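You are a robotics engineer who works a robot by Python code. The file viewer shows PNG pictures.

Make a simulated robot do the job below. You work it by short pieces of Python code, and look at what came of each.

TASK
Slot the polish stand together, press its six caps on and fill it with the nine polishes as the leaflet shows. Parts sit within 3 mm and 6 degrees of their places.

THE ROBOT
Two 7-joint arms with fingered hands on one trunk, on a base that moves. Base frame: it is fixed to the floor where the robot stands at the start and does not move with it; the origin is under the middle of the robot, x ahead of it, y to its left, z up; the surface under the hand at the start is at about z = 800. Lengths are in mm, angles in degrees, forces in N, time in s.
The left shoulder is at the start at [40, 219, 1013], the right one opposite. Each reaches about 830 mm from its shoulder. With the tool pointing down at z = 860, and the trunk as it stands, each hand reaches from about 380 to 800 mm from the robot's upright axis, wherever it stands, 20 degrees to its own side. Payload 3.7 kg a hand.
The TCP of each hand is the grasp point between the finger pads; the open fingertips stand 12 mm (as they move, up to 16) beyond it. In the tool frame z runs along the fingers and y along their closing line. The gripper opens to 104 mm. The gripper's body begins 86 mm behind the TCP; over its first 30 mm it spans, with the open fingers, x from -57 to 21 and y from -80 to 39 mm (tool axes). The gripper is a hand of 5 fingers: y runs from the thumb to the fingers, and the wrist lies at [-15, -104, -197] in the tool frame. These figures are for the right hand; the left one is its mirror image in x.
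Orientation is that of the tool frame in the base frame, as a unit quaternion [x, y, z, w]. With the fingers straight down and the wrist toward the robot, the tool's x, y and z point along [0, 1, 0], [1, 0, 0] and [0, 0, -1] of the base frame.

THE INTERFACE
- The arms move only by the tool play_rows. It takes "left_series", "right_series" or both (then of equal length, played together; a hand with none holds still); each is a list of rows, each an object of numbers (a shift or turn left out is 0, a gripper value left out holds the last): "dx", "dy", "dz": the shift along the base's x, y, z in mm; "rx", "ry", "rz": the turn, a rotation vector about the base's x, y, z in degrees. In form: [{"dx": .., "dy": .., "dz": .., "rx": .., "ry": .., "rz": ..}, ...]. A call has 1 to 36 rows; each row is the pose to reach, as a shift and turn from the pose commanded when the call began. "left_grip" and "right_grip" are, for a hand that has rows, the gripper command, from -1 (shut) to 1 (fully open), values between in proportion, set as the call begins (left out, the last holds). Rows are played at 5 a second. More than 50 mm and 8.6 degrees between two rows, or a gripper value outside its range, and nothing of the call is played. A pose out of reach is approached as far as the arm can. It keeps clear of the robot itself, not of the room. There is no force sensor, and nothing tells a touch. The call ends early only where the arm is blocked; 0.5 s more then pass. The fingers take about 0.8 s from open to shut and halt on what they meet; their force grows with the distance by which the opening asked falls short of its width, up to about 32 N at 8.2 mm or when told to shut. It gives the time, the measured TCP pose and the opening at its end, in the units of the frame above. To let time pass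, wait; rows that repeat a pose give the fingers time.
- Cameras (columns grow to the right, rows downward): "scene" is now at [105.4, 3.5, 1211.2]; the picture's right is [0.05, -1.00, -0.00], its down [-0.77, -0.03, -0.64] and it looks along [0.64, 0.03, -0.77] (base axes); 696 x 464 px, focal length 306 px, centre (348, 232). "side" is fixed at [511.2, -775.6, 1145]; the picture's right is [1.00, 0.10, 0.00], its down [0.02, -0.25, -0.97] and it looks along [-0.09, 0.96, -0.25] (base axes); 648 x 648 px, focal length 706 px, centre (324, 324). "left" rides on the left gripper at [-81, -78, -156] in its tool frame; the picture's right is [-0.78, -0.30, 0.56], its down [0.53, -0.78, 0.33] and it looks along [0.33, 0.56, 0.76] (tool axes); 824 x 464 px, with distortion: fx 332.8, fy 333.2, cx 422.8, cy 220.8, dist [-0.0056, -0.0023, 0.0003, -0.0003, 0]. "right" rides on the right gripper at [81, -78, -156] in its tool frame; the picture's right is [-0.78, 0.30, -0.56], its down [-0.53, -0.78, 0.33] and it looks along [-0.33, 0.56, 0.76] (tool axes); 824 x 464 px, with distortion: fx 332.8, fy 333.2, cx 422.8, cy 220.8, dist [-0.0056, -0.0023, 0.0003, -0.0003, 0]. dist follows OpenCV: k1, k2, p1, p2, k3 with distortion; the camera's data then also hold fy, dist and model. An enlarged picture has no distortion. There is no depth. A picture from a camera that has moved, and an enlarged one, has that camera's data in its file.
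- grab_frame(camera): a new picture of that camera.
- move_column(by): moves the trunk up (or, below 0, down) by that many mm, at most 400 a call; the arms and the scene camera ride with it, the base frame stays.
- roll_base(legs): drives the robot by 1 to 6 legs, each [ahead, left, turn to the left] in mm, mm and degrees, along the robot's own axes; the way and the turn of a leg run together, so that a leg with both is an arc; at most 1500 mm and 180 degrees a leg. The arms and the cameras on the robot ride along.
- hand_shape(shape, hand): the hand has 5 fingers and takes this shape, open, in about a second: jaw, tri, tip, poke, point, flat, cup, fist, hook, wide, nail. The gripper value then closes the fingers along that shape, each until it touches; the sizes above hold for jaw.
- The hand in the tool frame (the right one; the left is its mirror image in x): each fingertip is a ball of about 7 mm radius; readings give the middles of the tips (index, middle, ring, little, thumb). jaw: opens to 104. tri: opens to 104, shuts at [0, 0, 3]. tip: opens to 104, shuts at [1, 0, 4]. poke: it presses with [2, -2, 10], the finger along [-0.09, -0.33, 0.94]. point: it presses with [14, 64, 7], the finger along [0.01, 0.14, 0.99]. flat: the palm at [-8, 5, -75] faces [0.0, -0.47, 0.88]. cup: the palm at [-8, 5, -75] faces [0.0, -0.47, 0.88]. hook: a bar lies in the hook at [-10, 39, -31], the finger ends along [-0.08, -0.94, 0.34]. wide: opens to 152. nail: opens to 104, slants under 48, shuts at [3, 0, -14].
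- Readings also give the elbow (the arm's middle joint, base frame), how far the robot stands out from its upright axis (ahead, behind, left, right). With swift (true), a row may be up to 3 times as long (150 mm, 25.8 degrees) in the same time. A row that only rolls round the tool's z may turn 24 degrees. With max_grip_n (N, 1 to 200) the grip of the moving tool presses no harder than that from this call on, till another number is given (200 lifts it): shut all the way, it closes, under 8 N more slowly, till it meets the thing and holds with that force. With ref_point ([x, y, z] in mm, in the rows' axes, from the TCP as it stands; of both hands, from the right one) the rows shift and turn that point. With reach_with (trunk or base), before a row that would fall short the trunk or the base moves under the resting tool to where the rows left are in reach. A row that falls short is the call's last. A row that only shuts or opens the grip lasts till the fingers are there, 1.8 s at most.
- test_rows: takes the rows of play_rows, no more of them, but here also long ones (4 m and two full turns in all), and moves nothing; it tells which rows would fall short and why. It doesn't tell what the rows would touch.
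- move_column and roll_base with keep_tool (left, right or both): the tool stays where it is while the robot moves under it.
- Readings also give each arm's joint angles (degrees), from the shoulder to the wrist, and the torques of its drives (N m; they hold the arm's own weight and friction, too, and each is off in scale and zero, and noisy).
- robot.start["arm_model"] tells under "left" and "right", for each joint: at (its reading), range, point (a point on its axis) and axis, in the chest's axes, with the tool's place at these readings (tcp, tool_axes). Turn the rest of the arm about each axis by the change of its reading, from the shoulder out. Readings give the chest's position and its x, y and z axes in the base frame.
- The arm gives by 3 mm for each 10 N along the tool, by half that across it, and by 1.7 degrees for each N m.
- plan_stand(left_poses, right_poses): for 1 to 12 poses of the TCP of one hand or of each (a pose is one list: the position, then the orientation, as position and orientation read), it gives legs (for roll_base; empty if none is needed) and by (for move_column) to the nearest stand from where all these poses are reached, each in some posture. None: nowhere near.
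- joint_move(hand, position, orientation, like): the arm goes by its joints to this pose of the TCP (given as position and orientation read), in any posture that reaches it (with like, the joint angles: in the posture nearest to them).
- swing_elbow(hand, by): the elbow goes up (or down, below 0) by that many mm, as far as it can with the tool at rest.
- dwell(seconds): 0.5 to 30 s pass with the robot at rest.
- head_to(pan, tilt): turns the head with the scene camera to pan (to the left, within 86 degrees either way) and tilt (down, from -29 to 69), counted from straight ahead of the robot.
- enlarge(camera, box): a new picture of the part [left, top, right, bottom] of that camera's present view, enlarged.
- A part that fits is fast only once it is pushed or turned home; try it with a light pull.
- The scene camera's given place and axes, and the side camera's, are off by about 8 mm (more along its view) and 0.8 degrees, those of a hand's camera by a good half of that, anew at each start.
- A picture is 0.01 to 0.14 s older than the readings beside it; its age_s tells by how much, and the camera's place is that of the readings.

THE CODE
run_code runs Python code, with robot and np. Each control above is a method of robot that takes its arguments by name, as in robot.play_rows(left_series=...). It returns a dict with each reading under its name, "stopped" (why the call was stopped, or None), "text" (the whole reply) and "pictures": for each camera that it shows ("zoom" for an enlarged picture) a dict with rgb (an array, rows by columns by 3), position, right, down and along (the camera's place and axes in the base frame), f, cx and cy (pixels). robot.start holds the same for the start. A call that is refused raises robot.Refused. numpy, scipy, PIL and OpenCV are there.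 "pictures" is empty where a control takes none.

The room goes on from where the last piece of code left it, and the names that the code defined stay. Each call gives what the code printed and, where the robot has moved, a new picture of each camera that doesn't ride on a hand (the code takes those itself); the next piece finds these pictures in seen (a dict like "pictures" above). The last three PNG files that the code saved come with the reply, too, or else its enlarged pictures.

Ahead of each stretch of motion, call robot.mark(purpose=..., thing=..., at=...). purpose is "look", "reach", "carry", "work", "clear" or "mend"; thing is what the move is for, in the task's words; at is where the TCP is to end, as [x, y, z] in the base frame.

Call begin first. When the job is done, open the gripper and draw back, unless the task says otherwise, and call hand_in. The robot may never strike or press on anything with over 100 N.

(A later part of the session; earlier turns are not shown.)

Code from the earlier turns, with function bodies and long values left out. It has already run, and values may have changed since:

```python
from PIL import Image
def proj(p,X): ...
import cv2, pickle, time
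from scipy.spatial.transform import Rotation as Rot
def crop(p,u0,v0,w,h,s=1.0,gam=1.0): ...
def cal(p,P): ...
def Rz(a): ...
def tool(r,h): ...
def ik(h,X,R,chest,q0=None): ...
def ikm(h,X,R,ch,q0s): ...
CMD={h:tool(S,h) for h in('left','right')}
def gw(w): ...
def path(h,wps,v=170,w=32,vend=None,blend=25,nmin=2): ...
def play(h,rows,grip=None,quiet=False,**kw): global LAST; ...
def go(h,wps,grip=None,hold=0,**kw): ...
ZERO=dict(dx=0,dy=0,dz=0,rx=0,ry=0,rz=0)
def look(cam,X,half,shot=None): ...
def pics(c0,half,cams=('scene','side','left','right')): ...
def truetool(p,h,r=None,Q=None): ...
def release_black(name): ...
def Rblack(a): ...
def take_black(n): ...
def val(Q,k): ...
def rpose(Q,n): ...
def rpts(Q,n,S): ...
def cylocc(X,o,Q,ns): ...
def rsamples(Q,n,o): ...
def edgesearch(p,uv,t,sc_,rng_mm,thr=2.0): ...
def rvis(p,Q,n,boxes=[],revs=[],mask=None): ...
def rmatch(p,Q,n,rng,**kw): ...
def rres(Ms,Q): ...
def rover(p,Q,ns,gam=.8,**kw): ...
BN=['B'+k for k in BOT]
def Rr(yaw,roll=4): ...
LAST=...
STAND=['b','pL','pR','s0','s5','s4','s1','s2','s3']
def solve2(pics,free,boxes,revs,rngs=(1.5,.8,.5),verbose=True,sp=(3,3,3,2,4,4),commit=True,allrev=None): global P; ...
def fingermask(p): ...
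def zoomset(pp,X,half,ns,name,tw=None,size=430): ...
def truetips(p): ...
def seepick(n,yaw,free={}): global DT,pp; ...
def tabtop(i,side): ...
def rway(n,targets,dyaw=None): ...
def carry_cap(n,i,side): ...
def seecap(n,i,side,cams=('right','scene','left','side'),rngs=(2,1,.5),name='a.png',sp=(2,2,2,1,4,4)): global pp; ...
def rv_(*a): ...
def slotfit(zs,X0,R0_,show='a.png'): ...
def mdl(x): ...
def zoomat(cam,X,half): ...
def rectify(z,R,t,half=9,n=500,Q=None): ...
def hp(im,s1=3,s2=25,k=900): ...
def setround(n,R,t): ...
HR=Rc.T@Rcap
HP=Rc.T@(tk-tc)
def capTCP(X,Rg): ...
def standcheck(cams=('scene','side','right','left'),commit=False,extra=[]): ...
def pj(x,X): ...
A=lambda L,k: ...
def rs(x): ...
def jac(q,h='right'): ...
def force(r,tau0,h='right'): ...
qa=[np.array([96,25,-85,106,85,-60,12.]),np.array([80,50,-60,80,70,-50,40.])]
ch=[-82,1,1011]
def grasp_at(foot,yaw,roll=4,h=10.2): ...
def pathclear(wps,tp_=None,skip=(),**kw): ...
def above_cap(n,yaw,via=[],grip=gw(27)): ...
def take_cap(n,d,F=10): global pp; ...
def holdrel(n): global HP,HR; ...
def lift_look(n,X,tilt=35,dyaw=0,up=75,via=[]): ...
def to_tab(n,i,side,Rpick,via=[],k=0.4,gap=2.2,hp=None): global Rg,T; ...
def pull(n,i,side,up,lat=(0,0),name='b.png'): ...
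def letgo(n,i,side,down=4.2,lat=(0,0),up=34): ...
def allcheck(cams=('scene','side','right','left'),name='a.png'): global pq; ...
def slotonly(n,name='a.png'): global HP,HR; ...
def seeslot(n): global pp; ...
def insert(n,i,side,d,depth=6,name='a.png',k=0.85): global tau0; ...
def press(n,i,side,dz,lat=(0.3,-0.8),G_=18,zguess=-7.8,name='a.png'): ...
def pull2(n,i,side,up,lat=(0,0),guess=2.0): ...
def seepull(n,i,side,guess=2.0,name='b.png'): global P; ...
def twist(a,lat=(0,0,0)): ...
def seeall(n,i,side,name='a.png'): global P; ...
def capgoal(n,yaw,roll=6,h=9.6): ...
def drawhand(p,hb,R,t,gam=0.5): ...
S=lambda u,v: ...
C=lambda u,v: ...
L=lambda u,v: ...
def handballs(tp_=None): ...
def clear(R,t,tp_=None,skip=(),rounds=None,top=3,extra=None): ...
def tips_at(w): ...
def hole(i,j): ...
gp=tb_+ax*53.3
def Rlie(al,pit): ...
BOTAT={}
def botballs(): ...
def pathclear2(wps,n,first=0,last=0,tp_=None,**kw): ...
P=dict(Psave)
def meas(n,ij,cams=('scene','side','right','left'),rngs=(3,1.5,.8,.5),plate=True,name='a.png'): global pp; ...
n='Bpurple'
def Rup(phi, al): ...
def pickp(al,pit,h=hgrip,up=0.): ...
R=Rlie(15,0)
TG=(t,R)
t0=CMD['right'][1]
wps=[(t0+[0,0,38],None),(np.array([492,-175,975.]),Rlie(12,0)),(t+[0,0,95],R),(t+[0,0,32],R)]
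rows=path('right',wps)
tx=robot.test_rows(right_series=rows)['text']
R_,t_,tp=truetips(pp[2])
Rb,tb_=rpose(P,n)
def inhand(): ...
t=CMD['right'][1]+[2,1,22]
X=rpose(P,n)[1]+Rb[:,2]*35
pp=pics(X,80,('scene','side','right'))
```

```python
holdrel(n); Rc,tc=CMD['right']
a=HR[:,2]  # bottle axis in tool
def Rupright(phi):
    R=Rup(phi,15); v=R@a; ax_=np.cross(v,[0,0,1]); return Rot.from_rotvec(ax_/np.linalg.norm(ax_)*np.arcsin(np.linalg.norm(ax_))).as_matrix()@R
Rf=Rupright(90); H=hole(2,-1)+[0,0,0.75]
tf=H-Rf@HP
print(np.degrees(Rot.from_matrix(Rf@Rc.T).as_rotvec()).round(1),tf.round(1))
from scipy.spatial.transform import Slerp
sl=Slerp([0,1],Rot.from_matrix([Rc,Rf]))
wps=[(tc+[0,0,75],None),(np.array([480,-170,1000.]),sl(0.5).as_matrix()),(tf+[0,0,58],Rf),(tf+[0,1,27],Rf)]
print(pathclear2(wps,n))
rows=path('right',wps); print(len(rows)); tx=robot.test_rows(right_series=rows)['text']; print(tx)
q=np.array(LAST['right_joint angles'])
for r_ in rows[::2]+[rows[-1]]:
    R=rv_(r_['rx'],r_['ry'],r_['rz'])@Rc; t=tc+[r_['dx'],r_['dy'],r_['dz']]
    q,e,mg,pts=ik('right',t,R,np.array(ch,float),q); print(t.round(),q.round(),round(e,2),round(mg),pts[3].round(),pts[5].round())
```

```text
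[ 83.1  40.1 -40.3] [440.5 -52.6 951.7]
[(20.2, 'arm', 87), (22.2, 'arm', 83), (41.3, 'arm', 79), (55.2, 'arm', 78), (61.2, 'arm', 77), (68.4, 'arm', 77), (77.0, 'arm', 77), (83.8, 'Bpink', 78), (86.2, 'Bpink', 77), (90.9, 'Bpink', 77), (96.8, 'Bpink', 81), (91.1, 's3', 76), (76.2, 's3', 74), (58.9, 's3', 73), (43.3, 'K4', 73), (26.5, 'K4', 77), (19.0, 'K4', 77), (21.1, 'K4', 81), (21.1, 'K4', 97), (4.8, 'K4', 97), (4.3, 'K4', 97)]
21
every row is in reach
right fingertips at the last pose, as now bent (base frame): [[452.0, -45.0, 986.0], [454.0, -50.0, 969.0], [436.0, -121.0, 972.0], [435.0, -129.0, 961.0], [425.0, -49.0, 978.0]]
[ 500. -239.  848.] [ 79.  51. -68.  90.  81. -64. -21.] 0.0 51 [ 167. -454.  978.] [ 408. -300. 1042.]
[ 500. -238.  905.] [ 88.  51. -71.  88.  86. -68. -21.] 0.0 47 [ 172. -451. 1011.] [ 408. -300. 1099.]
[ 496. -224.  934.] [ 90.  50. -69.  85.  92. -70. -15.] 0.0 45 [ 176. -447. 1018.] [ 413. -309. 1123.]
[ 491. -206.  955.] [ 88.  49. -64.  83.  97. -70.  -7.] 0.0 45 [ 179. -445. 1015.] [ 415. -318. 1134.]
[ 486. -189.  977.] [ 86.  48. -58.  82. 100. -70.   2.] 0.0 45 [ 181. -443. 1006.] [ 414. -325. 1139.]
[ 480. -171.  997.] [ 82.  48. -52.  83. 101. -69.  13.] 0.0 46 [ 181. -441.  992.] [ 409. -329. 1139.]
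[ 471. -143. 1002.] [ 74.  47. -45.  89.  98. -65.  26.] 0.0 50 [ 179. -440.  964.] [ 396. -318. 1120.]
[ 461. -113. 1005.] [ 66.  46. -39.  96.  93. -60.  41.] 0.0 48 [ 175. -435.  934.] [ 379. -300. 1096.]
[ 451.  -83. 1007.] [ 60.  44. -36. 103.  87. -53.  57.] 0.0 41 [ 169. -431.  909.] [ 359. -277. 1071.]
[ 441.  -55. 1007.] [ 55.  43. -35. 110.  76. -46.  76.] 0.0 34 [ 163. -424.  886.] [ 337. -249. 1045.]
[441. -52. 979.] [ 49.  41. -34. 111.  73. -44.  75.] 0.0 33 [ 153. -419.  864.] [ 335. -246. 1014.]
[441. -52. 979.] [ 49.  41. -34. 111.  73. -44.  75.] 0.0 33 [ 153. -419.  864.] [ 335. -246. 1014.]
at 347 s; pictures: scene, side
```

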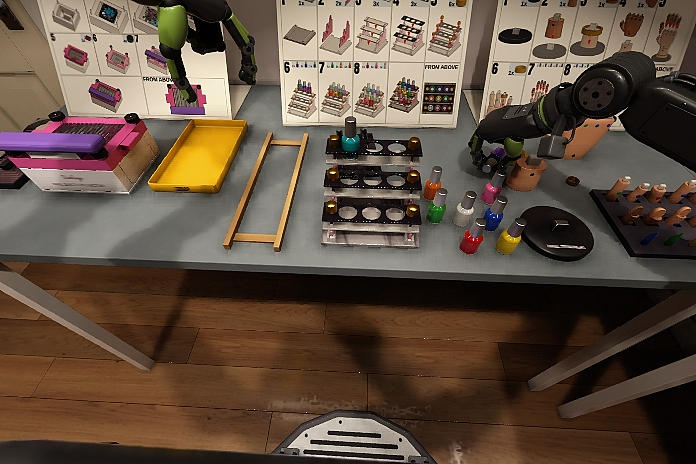

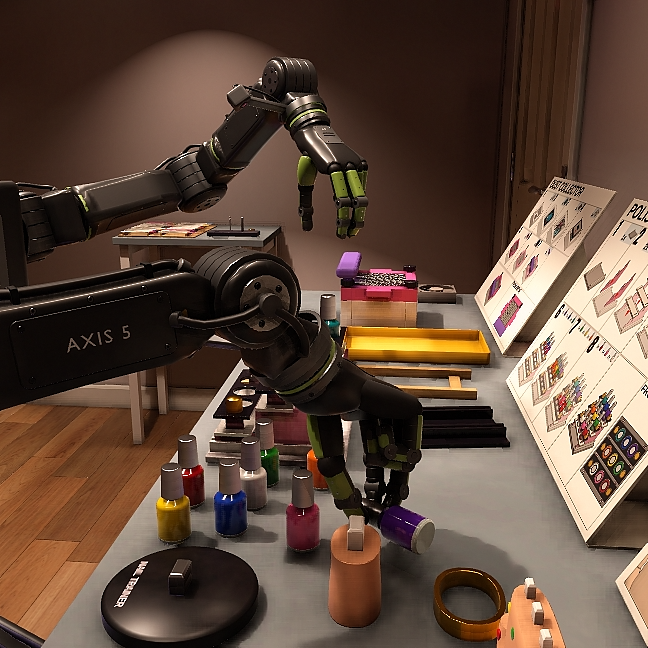

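```python
wps=[(tc+[0,0,75],None),(np.array([480,-170,1000.]),sl(0.5).as_matrix()),(tf+[0,0,58],Rf),(tf+[0,1.5,32],Rf)]
robot.mark(purpose='carry',thing='purple polish',at=[float(x) for x in tf])
r=go('right',wps,v=150,w=32)
X=H+[0,1.5,32]; P.update({n+'x':X[0],n+'y':X[1],n+'z':X[2],n+'rx':0.,n+'ry':0.})
print(LAST['right_fingertips'],LAST['right_elbow'])
off,err=meas(n,(2,-1),rngs=(4,2.5,1.2,.6)); inhand()
```

```text
right t 351.8 pos [441.6 -51.8 984.5] err [ 1.1 -0.7  0.8] rot [0.   0.07 0.25] w 12.6 q [86.0, 56.0, -83.0, 111.0, 80.0, -16.0, 88.0] chest [-82.8, -0.1, 1013.2]  
[[9.8, 11.9, 5.0], [-9.0, 12.4, 4.0], [-25.5, -4.3, -65.1], [-36.9, -5.9, -69.9], [0.2, -14.3, 2.8]] [150.2, -472.7, 1001.4]
fit {'Bpurplex': (441.75, 0.12), 'Bpurpley': (-47.83, 0.1), 'Bpurplez': (929.06, 0.09), 'Bpurplerx': (0.44, 0.13), 'Bpurplery': (-1.39, 0.15), 's3x': (439.39, 0.05), 's3y': (-11.74, 0.11)}
   [('scene', 's3', 137, 0.17), ('scene', 'st', 576, 0.1), ('side', 's3', 82, 0.07), ('side', 'st', 628, 0.09), ('right', 's3', 60, 0.11), ('right', 'st', 631, 0.07), ('left', 's3', 99, 0.12), ('left', 'st', 456, 0.08), ('scene', 'Bpurple', 260, 0.11), ('side', 'Bpurple', 11, 0.18), ('right', 'Bpurple', 85, 0.11), ('left', 'Bpurple', 187, 0.08)]
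off [ 2.48  1.91 32.71] tilt 0.44 -1.39 err [ 1.08 -0.74  0.82] w 12.6
true-cmd [ 2.63 -2.39 -0.05] [-0.05  0.11  0.24]
tips h [62.5 44.7 54.1] r [14.8 15.5 11.9] radial in tool [[0.7, 14.7, 2.2], [-0.9, 15.0, -3.7], [-0.8, -11.6, -2.3]] axis in tool [ 0.96 -0.01 -0.27] al 15.8
at 352 s; pictures: scene, side, a.png
```

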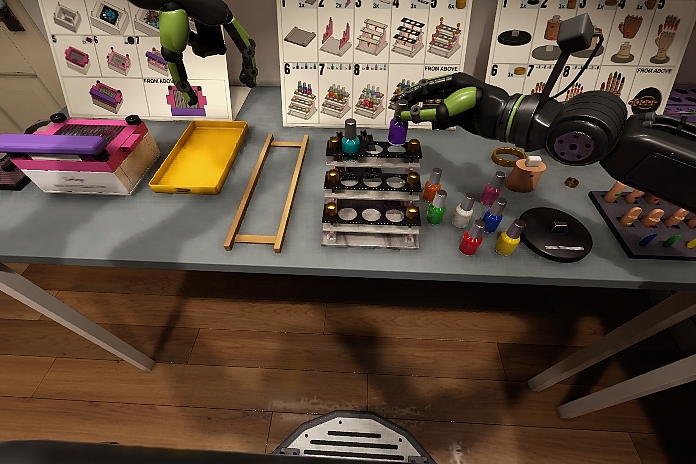

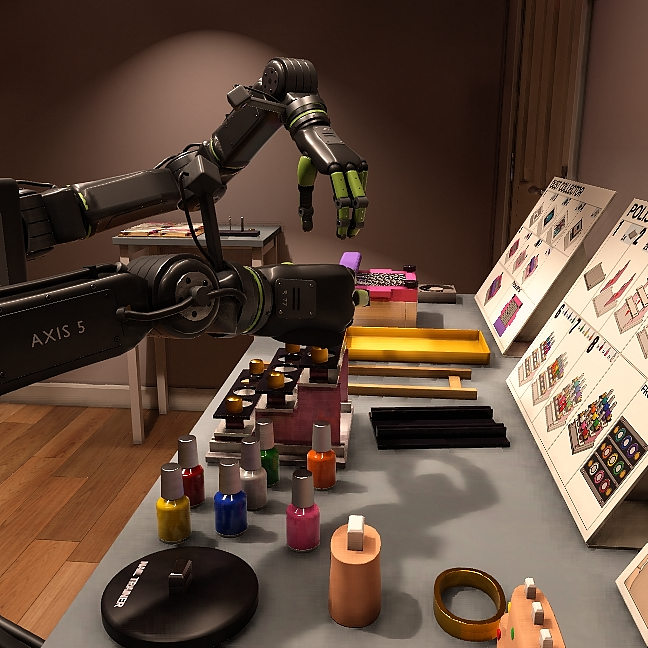

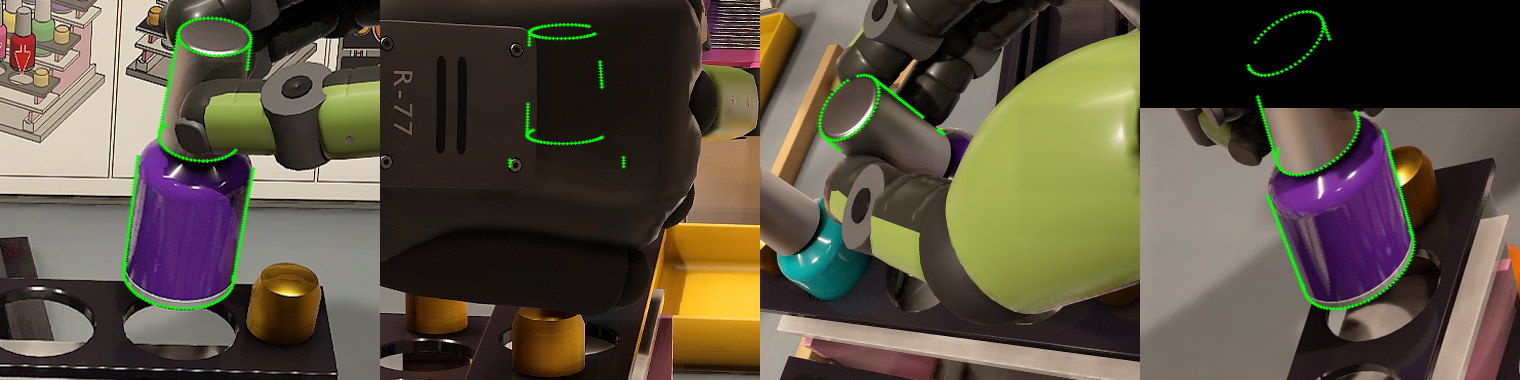

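```python
R_,t_=tool(LAST,'right'); hb=handballs(); X=hb[:,:3]@R_.T+t_
ims=[]
for c,Xc,half in(('scene',[440,-110,955],75),('side',[420,-130,955],90),('left',[440,-80,940],70)):
    p=look(c,Xc,half); q=cal(p,P); s_=q['f']/((np.array(Xc)-q['position'])@q['along']); u,v=proj(q,Xc); h=half*s_
    cc=crop(p,round(u-h),round(v-h),2*h,2*h,600/(2*h)); q=cal(cc,P)
    im=np.ascontiguousarray((255*(cc['rgb']/255.)**0.6).astype(np.uint8))
    for k in list(range(36,46))+[49,51,52]:
        if k>=len(X): continue
        u,v=proj(q,X[k]); rr=hb[k,3]*q['f']/((X[k]-q['position'])@q['along']); cv2.circle(im,(int(u),int(v)),int(rr),(0,255,0),1)
    ims.append(cv2.resize(im,(600,600)))
Image.fromarray(np.hstack(ims)).save('a.png')
```

```text
at 352 s; pictures: a.png
```

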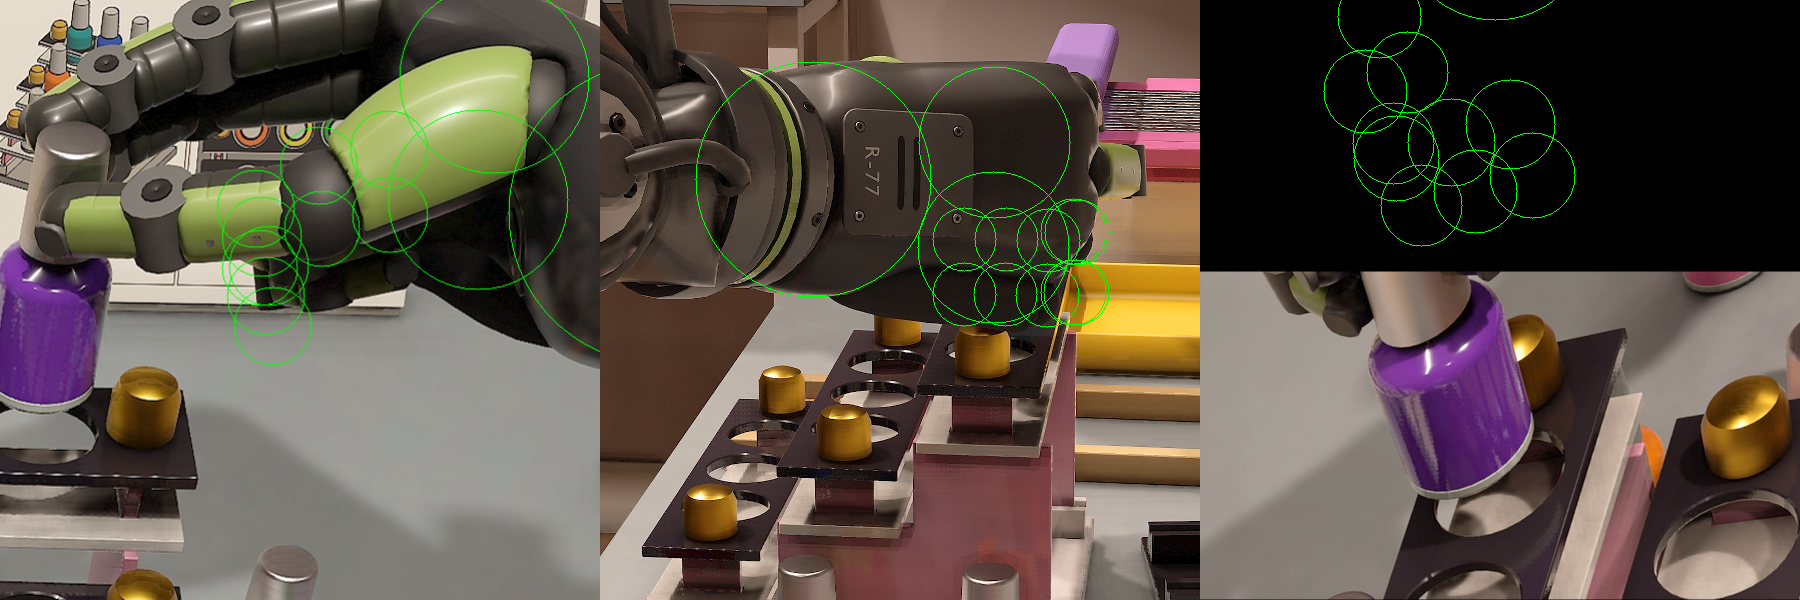

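```python
def cyaw(): return np.degrees(np.arctan2(CMD['right'][0][1,1],CMD['right'][0][0,1]))
H=hole(2,-1)+[0,0,0.75]; c=err*0.6
wps=rway(n,[H+c+[0,0,22.5]],dyaw=cyaw())
r=go('right',wps,v=30,w=10)
P[n+'x'],P[n+'y'],P[n+'z']=H+[0,0,22.5]
off,err=meas(n,(2,-1),cams=('scene','right','left'),rngs=(2.5,1.2,.6))
```

```text
right t 352.8 pos [441.4 -52.2 974.4] err [ 1.4  0.8 -0.3] rot [0.22 0.3  0.26] w 12.6 q [85.0, 56.0, -84.0, 111.0, 82.0, -16.0, 87.0] chest [-82.9, -0.1, 1013.3]  
fit {'Bpurplex': (439.02, 0.12), 'Bpurpley': (-49.8, 0.1), 'Bpurplez': (920.31, 0.09), 'Bpurplerx': (0.32, 0.13), 'Bpurplery': (0.09, 0.15), 's3x': (439.34, 0.07), 's3y': (-11.76, 0.11)}
   [('scene', 's3', 135, 0.16), ('scene', 'st', 621, 0.1), ('right', 's3', 59, 0.1), ('right', 'st', 668, 0.07), ('left', 's3', 102, 0.13), ('left', 'st', 494, 0.07), ('scene', 'Bpurple', 258, 0.11), ('right', 'Bpurple', 96, 0.13), ('left', 'Bpurple', 187, 0.1)]
off [-0.2  -0.05 23.96] tilt 0.32 0.09 err [ 1.38  0.79 -0.35] w 12.6
at 353 s; pictures: scene, side, a.png
```

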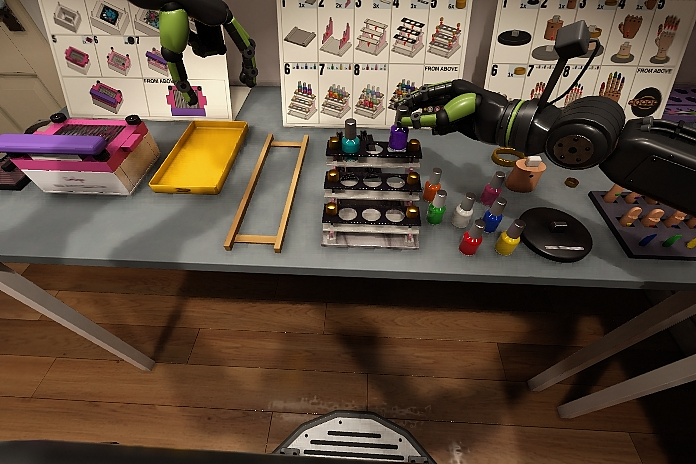

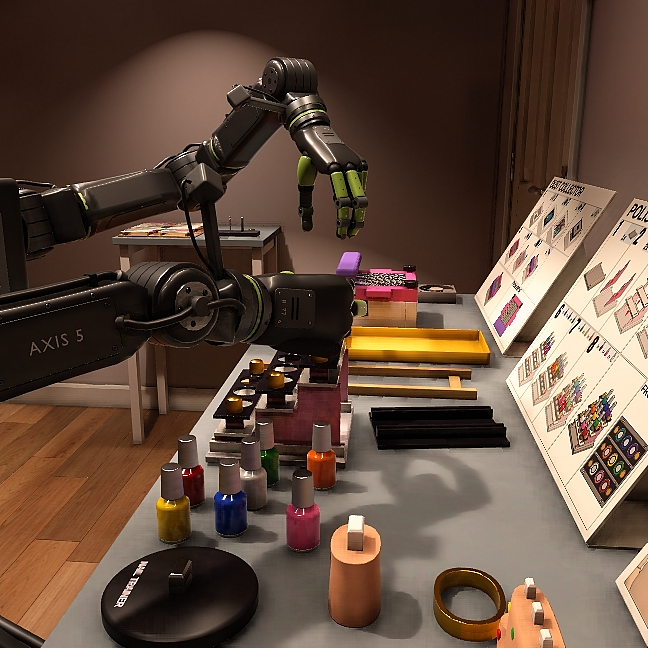

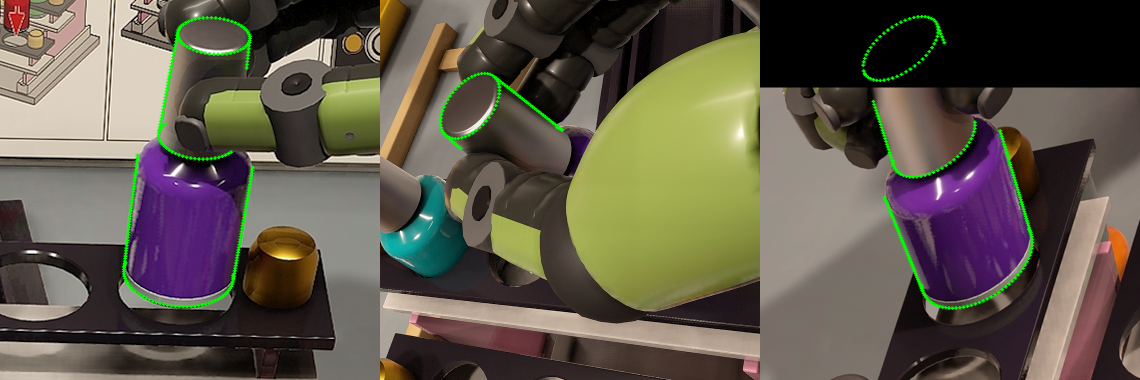

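```python
tau0=np.array(LAST['right_joint torques'])
t=CMD['right'][1]+[0.8,0.4,-9]
r=go('right',[(t,None)],v=30); print(force(LAST,tau0)[0].round(1))
P[n+'z']-=9
off,err=meas(n,(2,-1),cams=('scene','right','left'),rngs=(2.5,1.2,.6))
if off[2]<16.5:
    t=CMD['right'][1]+[-0.5*off[0],-0.5*off[1],-(off[2]-0.75)-0.2]
    r=go('right',[(t,None)],v=35); print(force(LAST,tau0)[0].round(1))
    P[n+'z']-=off[2]-0.75
    off,err=meas(n,(2,-1),cams=('scene','right','left'),rngs=(2.5,1.2,.6))
```

```text
right t 353.9 pos [441.4 -53.  966.2] err [ 0.6 -0.4  0.5] rot [0.22 0.3  0.26] w 12.7 q [88.0, 56.0, -87.0, 110.0, 82.0, -14.0, 88.0] chest [-82.5, -0.6, 1006.6]  
[-0.9 -1.1  0.2]
fit {'Bpurplex': (440.34, 0.16), 'Bpurpley': (-49.05, 0.14), 'Bpurplez': (911.35, 0.12), 'Bpurplerx': (1.14, 0.17), 'Bpurplery': (-1.34, 0.2), 's3x': (439.89, 0.07), 's3y': (-11.45, 0.12)}
   [('scene', 's3', 129, 0.18), ('scene', 'st', 630, 0.12), ('right', 's3', 60, 0.25), ('right', 'st', 517, 0.26), ('left', 's3', 105, 0.08), ('left', 'st', 504, 0.1), ('scene', 'Bpurple', 200, 0.12), ('right', 'Bpurple', 77, 0.17), ('left', 'Bpurple', 151, 0.14)]
off [ 0.57  0.39 15.  ] tilt 1.14 -1.34 err [ 0.58 -0.41  0.45] w 12.7
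right t 355.6 pos [440.5 -51.8 953.4] err [-0.   1.   2.1] rot [0.16 0.01 0.24] w 12.7 q [86.0, 56.0, -87.0, 111.0, 80.0, -13.0, 89.0] chest [-82.6, -0.5, 1006.7]  
[-3.1 -2.5 -2.3]
fit {'Bpurplex': (440.45, 0.17), 'Bpurpley': (-49.17, 0.15), 'Bpurplez': (897.47, 0.09), 'Bpurplerx': (0.59, 0.18), 'Bpurplery': (-1.37, 0.19), 's3x': (439.72, 0.06), 's3y': (-11.61, 0.11)}
   [('scene', 's3', 134, 0.14), ('scene', 'st', 728, 0.12), ('right', 's3', 73, 0.08), ('right', 'st', 591, 0.07), ('left', 's3', 117, 0.12), ('left', 'st', 531, 0.09), ('scene', 'Bpurple', 207, 0.1), ('right', 'Bpurple', 88, 0.12), ('left', 'Bpurple', 156, 0.09)]
off [0.84 0.43 1.12] tilt 0.59 -1.37 err [-0.03  0.98  2.1 ] w 12.7
at 356 s; pictures: scene, side, a.png
```

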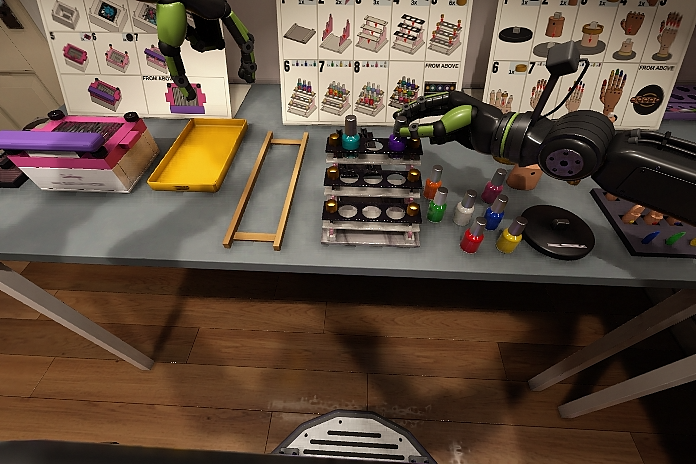

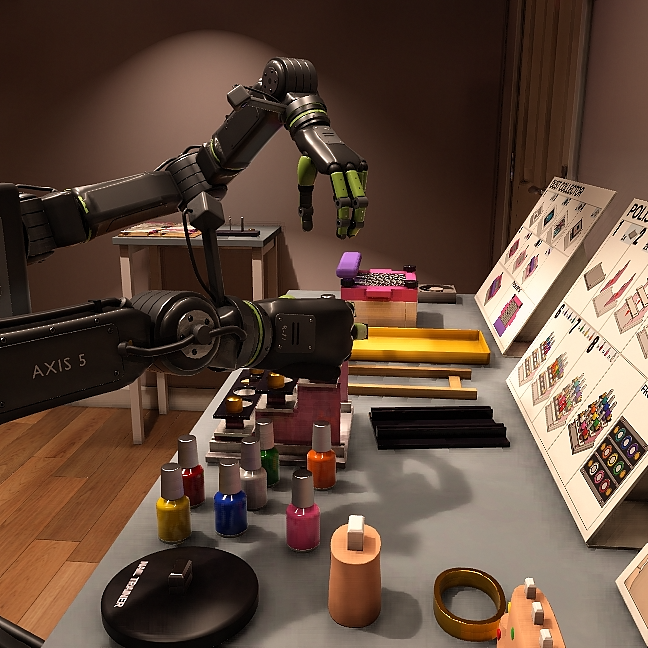

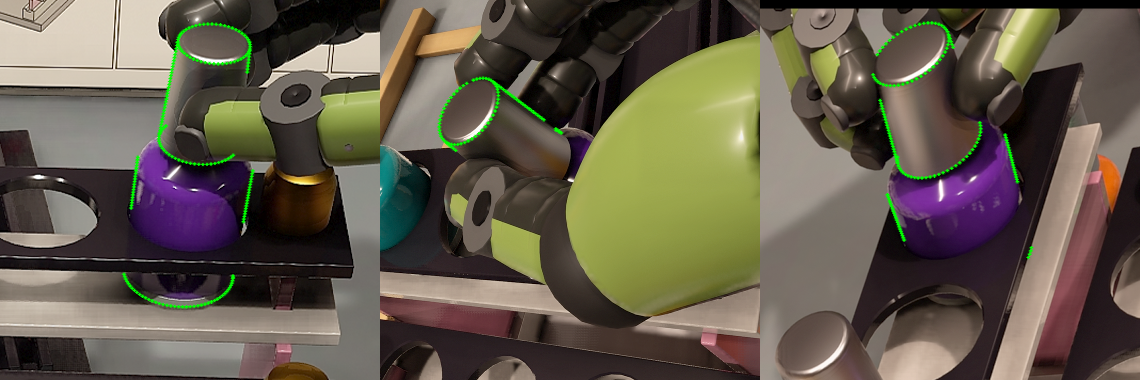

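```python
robot.mark(purpose='clear',thing='purple polish',at=[float(x) for x in CMD['right'][1]])
r=play('right',[ZERO],grip=gw(32)); BOTAT[n]=(2,-1)
off,err=meas(n,(2,-1),cams=('scene','right','left'),rngs=(2.5,1.2,.6))
print(LAST['right_fingertips'])
HPn=np.array([0,-0.7,3.6])
def survey(n,ij,yaws=(-15,0,15,30,45,60,75,90,105),rolls=(4,12),w=23,h=60):
    ft=rpose(P,n)[1]
    for yaw in yaws:
        for roll in rolls:
            t,R=grasp_at(ft,yaw,roll,h); b=ikm('right',t,R,ch,qa)
            t2,R2=grasp_at(hole(*ij)+[0,0,.75],yaw,roll,h+1); b2=ikm('right',t2,R2,ch,qa)
            print(yaw,roll,clear(R,t,tips_at(w),skip=(n,),top=2),round(b[0]),'|',clear(R2,t2,tips_at(20),skip=(n,),top=2),round(b2[0]))
survey('Bblue',(2,0),rolls=(4,))
```

```text
right t 356.9 pos [439.4 -52.2 951.1] err [-1.1  0.6 -0.2] rot [0.22 0.07 0.29] w 33.3 q [85.0, 56.0, -87.0, 111.0, 79.0, -13.0, 89.0] chest [-82.5, -0.6, 1006.6]  
fit {'Bpurplex': (439.1, 0.15), 'Bpurpley': (-49.76, 0.14), 'Bpurplez': (897.17, 0.09), 'Bpurplerx': (-0.26, 0.16), 'Bpurplery': (-0.01, 0.16), 's3x': (439.72, 0.06), 's3y': (-11.51, 0.12)}
   [('scene', 's3', 134, 0.15), ('scene', 'st', 662, 0.12), ('right', 's3', 65, 0.08), ('right', 'st', 584, 0.09), ('left', 's3', 113, 0.12), ('left', 'st', 533, 0.09), ('scene', 'Bpurple', 196, 0.1), ('right', 'Bpurple', 129, 0.05), ('left', 'Bpurple', 203, 0.09)]
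off [-0.5  -0.25  0.82] tilt -0.26 -0.01 err [-1.13  0.58 -0.2 ] w 33.3
[[9.7, 23.1, 3.3], [-9.6, 23.0, 2.3], [-25.5, -7.3, -56.0], [-35.9, -7.8, -62.8], [0.2, -23.0, 2.8]]
-15 4 [(14.3, 'Byellow', 26), (20.3, 'Bpink', 16)] 20 | [(13.3, 'Bpurple', 12), (20.4, 'Bteal', 24)] 27
0 4 [(9.1, 'Byellow', 26), (18.2, 'Bpink', 16)] 19 | [(18.9, 'Bpurple', 12), (19.2, 'Bteal', 0)] 32
15 4 [(6.5, 'Byellow', 26), (17.1, 'Bwhite', 2)] 20 | [(13.6, 'Bteal', 0), (20.4, 'Bpurple', 24)] 37
30 4 [(7.3, 'Byellow', 27), (9.3, 'Bwhite', 3)] 23 | [(7.6, 'Bteal', 1), (15.2, 'Bpurple', 24)] 41
45 4 [(2.7, 'Bwhite', 3), (11.4, 'Byellow', 27)] 28 | [(0.7, 'Bteal', 2), (9.9, 'Bpurple', 25)] 44
60 4 [(0.1, 'Bwhite', 3), (17.4, 'Byellow', 26)] 34 | [(-4.5, 'Bteal', 2), (4.5, 'Bpurple', 26)] 44
75 4 [(2.9, 'Bwhite', 3), (24.2, 'Byellow', 26)] 40 | [(-5.1, 'Bteal', 2), (-0.1, 'Bpurple', 26)] 41
90 4 [(1.2, 'Bwhite', 15), (25.5, 'Bred', 4)] 36 | [(-1.9, 'Bpurple', 26), (-1.1, 'Bteal', 14)] 35
105 4 [(2.6, 'Bwhite', 15), (19.4, 'Bred', 4)] 29 | [(-4.2, 'Bteal', 14), (-0.4, 'Bpurple', 26)] 28
at 357 s; pictures: scene, side, a.png
```

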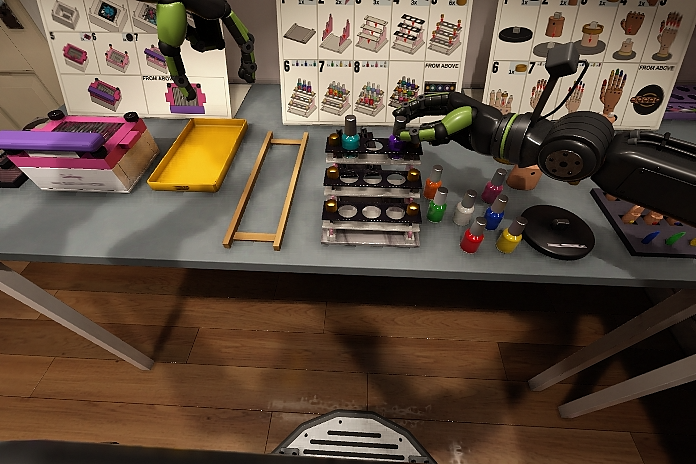

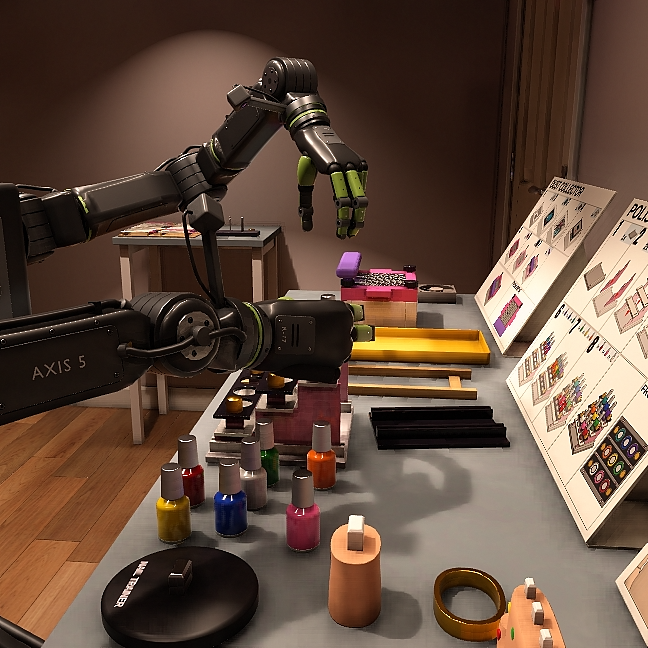

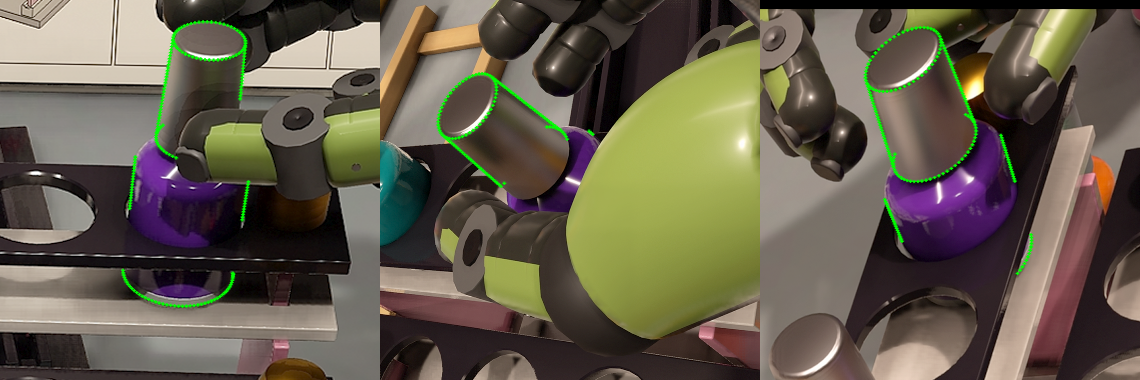

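```python
def Rb_(yaw,roll=4): return Rz(yaw)@rv_(0,-3,0)@Rr(0,roll)
def grasp_at(foot,yaw,roll=4,h=58):
    R=Rb_(yaw,roll); return np.array(foot)+[0,0,h]-R@HPn,R
def pathclear3(wps,tp_,skip=(),**kw):
    rows=path('right',wps,**kw); R0_,t0=CMD['right']; out=[]
    for k,r_ in enumerate(rows):
        R=rv_(r_['rx'],r_['ry'],r_['rz'])@R0_; t=t0+[r_['dx'],r_['dy'],r_['dz']]
        c=clear(R,t,tp_,skip=skip,top=1)[0]; out.append((c[0],c[1]))
    return out
n='Bblue'; ft=rpose(P,n)[1]
t,R=grasp_at(ft,-5,4,58); TG=(t,R); Rc,tc=CMD['right']
sl=Slerp([0,1],Rot.from_matrix([Rc,R]))
wps=[(tc+[0,-25,28],None),(np.array([410,-160,985.]),sl(0.55).as_matrix()),(t+[0,0,75],R),(t+[0,0,26],R)]
print(pathclear3(wps,tips_at(23)), clear(R,t,tips_at(23),skip=(n,)))
rows=path('right',wps); tx=robot.test_rows(right_series=rows)['text']; print(len(rows),tx[:80])
```

```text
[(5.5, 'Bpurple'), (15.8, 'Bpurple'), (27.7, 'Bpurple'), (36.4, 'Bpurple'), (44.6, 'K4'), (53.5, 'K4'), (63.6, 'K4'), (71.4, 'K4'), (79.0, 'K4'), (84.2, 'K4'), (87.8, 'Bwhite'), (80.2, 'Bwhite'), (71.6, 'Bblue'), (62.5, 'Bblue'), (42.8, 'Bblue'), (19.9, 'Bblue'), (13.0, 'Bblue')] [(9.4, 'Byellow', 27), (19.3, 'Bpink', 16), (26.2, 'Bwhite', 0)]
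17 every row is in reach
right fingertips at the last pose, as now bent (base frame
at 357 s; pictures: scene, side
```

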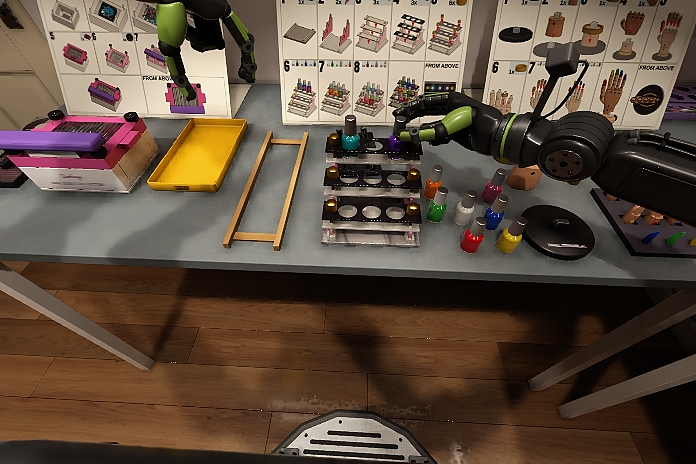

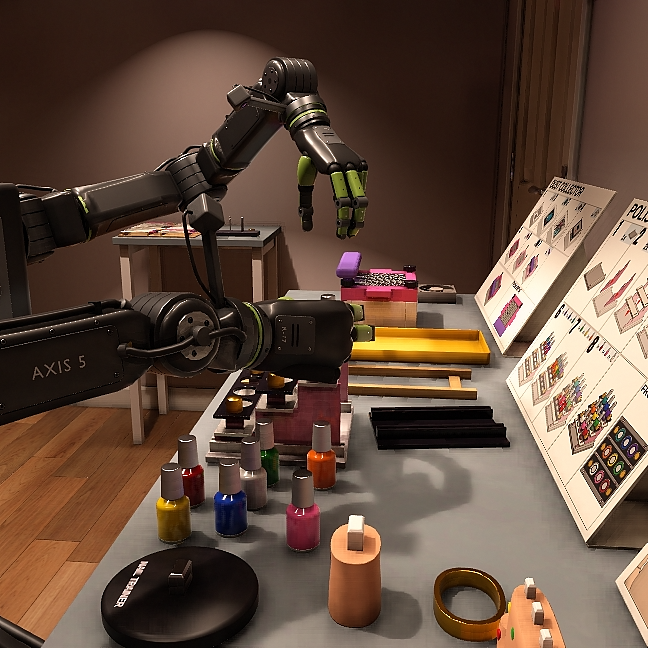

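```python
assert 'every row is in reach' in tx
robot.mark(purpose='reach',thing='blue polish',at=[float(x) for x in t])
r=go('right',wps)
def standing(): return [k for k in BN if k not in BOTAT]
def hovercheck(n):
    global pp
    ft=rpose(P,n)[1]
    pp=pics(ft+[0,0,45],75,('scene','side','right'))
    solve2(pp,{n:['x','y']},STAND,[k for k in standing() if k!=n],rngs=(2.5,1.2,.6))
    R_,t_=truetool(pp[2],'right'); err=np.array(LAST['right_position'])-CMD['right'][1]; d=t_-CMD['right'][1]
    print('true-cmd',d.round(2),'err',err.round(2),'bottle moved',(rpose(P,n)[1]-ft).round(2))
    return rpose(P,n)[1]-ft-(d-0.5*err)*np.array([1,1,0.5])
def close_on(n,c):
    global pp
    r=go('right',[(TG[0]+c,None)],v=90)
    r=play('right',[ZERO],grip=-1,max_grip_n=10); print(LAST['right_fingertips'])
    ft=rpose(P,n)[1]
    pp=pics(ft+[0,0,45],70,('scene','side','right'))
    solve2(pp,{n:['x','y','z','rx','ry']},STAND,[k for k in standing() if k!=n],rngs=(3,1.5,.7,.5))
    inhand(); zoomset(pp,ft+[0,0,45],45,[n],'a.png',size=380)
c=hovercheck(n); print(c)
if np.linalg.norm(c)<3: close_on(n,c)
```

```text
right t 360.8 pos [ 375.4 -221.9  887.6] err [-0.4 -1.2 -1.1] rot [ 0.08  0.06 -0.01] w 33.3 q [112.0, 58.0, -100.0, 126.0, 65.0, -82.0, 74.0] chest [-81.3, -0.5, 1011.4]  
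fit {'Bbluex': (375.23, 0.04), 'Bbluey': (-220.89, 0.06)}
   [('side', 'st', 1178, 0.09), ('scene', 'Bblue', 221, 0.09), ('scene', 'st', 1128, 0.11), ('side', 'Bblue', 277, 0.1), ('right', 'Bblue', 284, 0.11), ('right', 'st', 932, 0.1)]
true-cmd [-0.89 -0.41  0.44] err [-0.38 -1.25 -1.12] bottle moved [-0.01 -0.03  0.  ]
[ 0.69 -0.24 -0.5 ]
right t 361.8 pos [ 374.7 -221.5  861.8] err [-1.8 -0.6 -0.4] rot [-0.08  0.23  0.07] w 33.3 q [110.0, 58.0, -103.0, 128.0, 60.0, -80.0, 77.0] chest [-83.3, 0.2, 1011.0]  
right t 363.3 pos [ 374.9 -221.5  861.9] err [-1.6 -0.6 -0.3] rot [-0.08  0.23  0.07] w 10.2 q [110.0, 58.0, -103.0, 128.0, 60.0, -80.0, 77.0] chest [-83.3, 0.2, 1011.0]  
[[8.6, 10.3, 3.2], [-8.7, 10.3, 3.7], [-25.2, -7.3, -57.0], [-35.8, -7.7, -63.5], [0.4, -15.2, 2.4]]
fit {'Bbluex': (373.71, 0.09), 'Bbluey': (-221.17, 0.11), 'Bbluez': (801.24, 0.07), 'Bbluerx': (0.04, 0.16), 'Bbluery': (0.25, 0.14)}
   [('side', 'st', 840, 0.09), ('scene', 'Bblue', 173, 0.16), ('scene', 'st', 1047, 0.11), ('side', 'Bblue', 224, 0.09), ('right', 'Bblue', 205, 0.11), ('right', 'st', 757, 0.08)]
true-cmd [-1.58  0.04  0.03] [-0.14  0.26 -0.  ]
tips h [57.7 58.5 57.8] r [14.4 14.2 14.2] radial in tool [[8.8, 11.4, -0.0], [-8.4, 11.3, 1.2], [0.6, -14.2, -0.8]] axis in tool [-0.07  0.05 -1.  ] al 94.2
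at 363 s; pictures: scene, side, a.png
```

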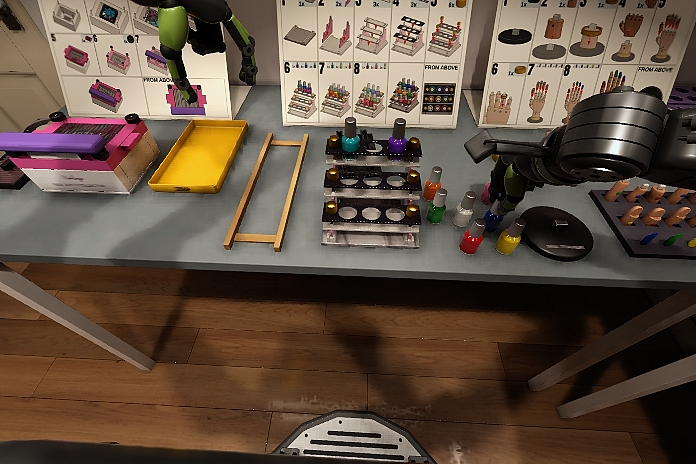

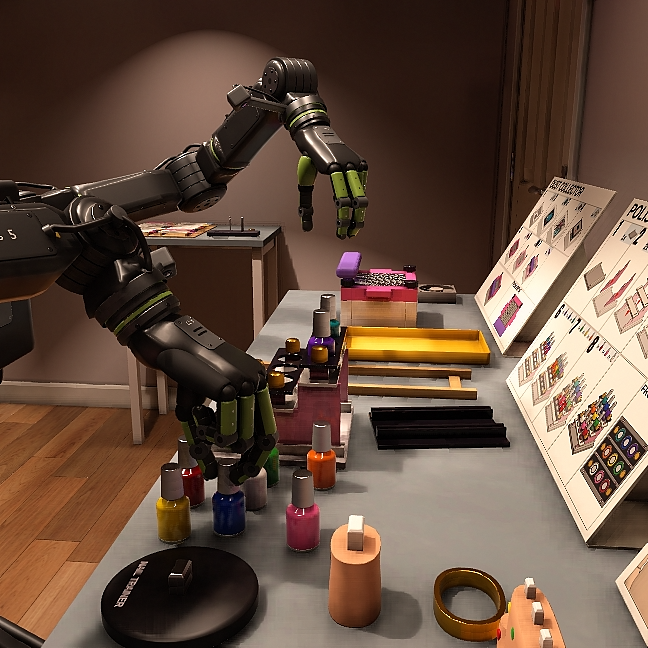

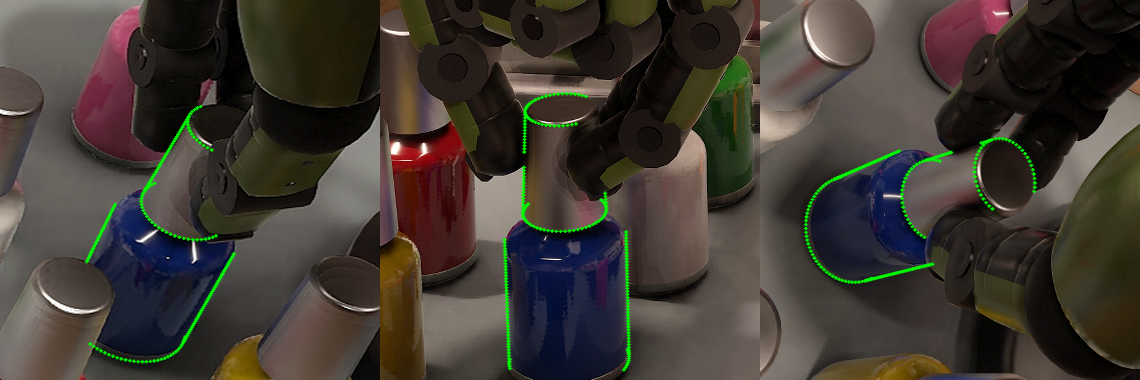

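```python
def seat(i,j): return hole(i,j)+[0,0,0.75]
def plan_carry(n,mids,ij,yaw,lift=95,dy=0.,hov=25,yaws=None):
    global P
    holdrel(n); Rk,f0=rpose(P,n); Rc,tc=CMD['right']; y0=cyaw(); H=seat(*ij)
    tg=[np.array(m,float) for m in mids]+[H+[0,dy,hov]]
    wps=[(tc+[0,0,lift],Rc)]
    for k,X in enumerate(tg):
        yk=yaw if yaws is None or k>=len(yaws) else yaws[k]
        D=Rz(yk-y0)@Rk.T; wps.append((D@(tc-f0)+X,D@Rc))
    print([(c[0],c[1]) for c in pathclear2(wps,n)])
    tx=robot.test_rows(right_series=path('right',wps))['text']; print(tx[:30]); assert 'every row is in reach' in tx
    return wps,tg[-1]
def do_carry(n,name,wps,X,ij,cams=('scene','side','right','left')):
    global off,err
    robot.mark(purpose='carry',thing=name,at=[float(x) for x in wps[-1][0]+(seat(*ij)-X)])
    go('right',wps); P.update({n+'x':X[0],n+'y':X[1],n+'z':X[2],n+'rx':0.,n+'ry':0.}); print(LAST['right_fingertips'])
    off,err=meas(n,ij,cams=cams,rngs=(4,2.5,1.2,.6,.5))
H=seat(2,0)
wps,X=plan_carry(n,[[385,-90,935],[402,-14,942],H+[0,0,42]],(2,0),0,lift=100)
```

```text
[(17.6, 'Byellow'), (20.1, 'Byellow'), (25.4, 'Byellow'), (34.8, 'Bwhite'), (40.4, 'Bwhite'), (48.7, 'Bwhite'), (36.7, 'K2'), (27.2, 's3'), (20.0, 'Bpurple'), (19.2, 'Bpurple'), (14.1, 'Bpurple'), (9.3, 'Bteal'), (5.6, 's3')]
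every row is in reach
right fi
at 363 s; pictures: scene, side
```

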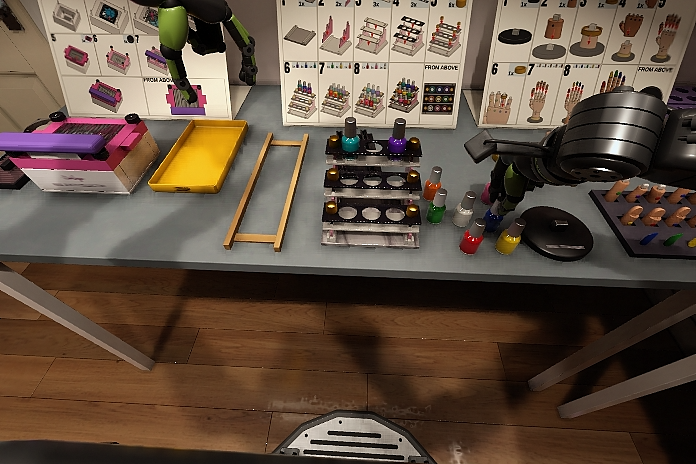

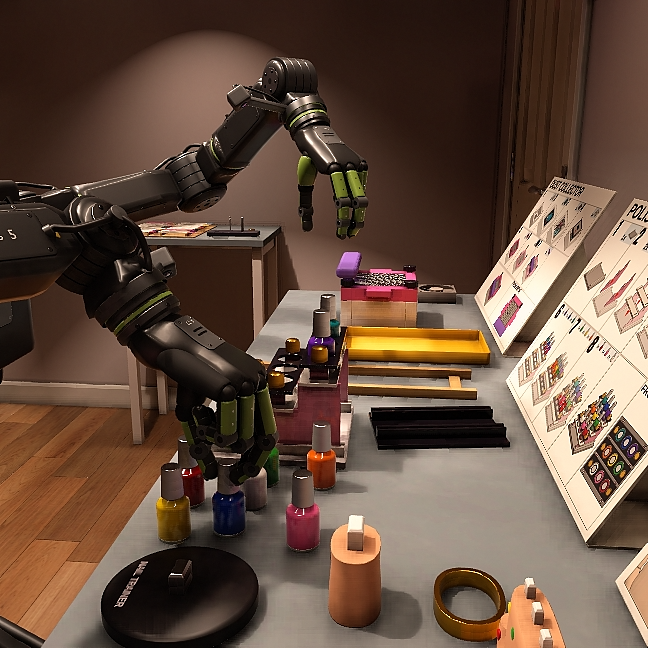

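```python
def do_carry(n,name,wps,X,ij,cams=('scene','side','right','left'),v=140):
    global off,err
    robot.mark(purpose='carry',thing=name,at=[float(x) for x in wps[-1][0]+(seat(*ij)-X)])
    go('right',wps,v=v); P.update({n+'x':X[0],n+'y':X[1],n+'z':X[2],n+'rx':0.,n+'ry':0.}); print(LAST['right_fingertips'])
    off,err=meas(n,ij,cams=cams,rngs=(4,2.5,1.2,.6,.5))
do_carry(n,'blue polish',wps,X,(2,0))
```

```text
right t 367.5 pos [442.  -10.9 983.1] err [-0.1  0.1  0.1] rot [ 0.05  0.08 -0.13] w 9.8 q [118.0, 17.0, -95.0, 92.0, 77.0, -85.0, 74.0] chest [-81.6, 1.4, 1009.4]  
[[8.6, 10.3, 3.2], [-8.6, 9.4, 3.7], [-24.3, -5.1, -65.4], [-36.7, -5.3, -71.3], [0.8, -14.8, 3.0]]
fit {'Bbluex': (441.45, 0.09), 'Bbluey': (-11.93, 0.08), 'Bbluez': (921.8, 0.07), 'Bbluerx': (-0.95, 0.13), 'Bbluery': (0.31, 0.13), 's3x': (439.76, 0.04), 's3y': (-11.53, 0.09)}
   [('scene', 's3', 144, 0.16), ('scene', 'st', 1082, 0.1), ('side', 's3', 157, 0.08), ('side', 'st', 922, 0.11), ('right', 's3', 128, 0.1), ('right', 'st', 612, 0.08), ('left', 's3', 114, 0.12), ('left', 'st', 733, 0.08), ('scene', 'Bblue', 206, 0.09), ('side', 'Bblue', 161, 0.16), ('right', 'Bblue', 207, 0.1), ('left', 'Bblue', 200, 0.09)]
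off [ 1.78 -0.38 25.5 ] tilt -0.95 0.31 err [-0.08  0.11  0.06] w 9.8
at 368 s; pictures: scene, side, a.png
```

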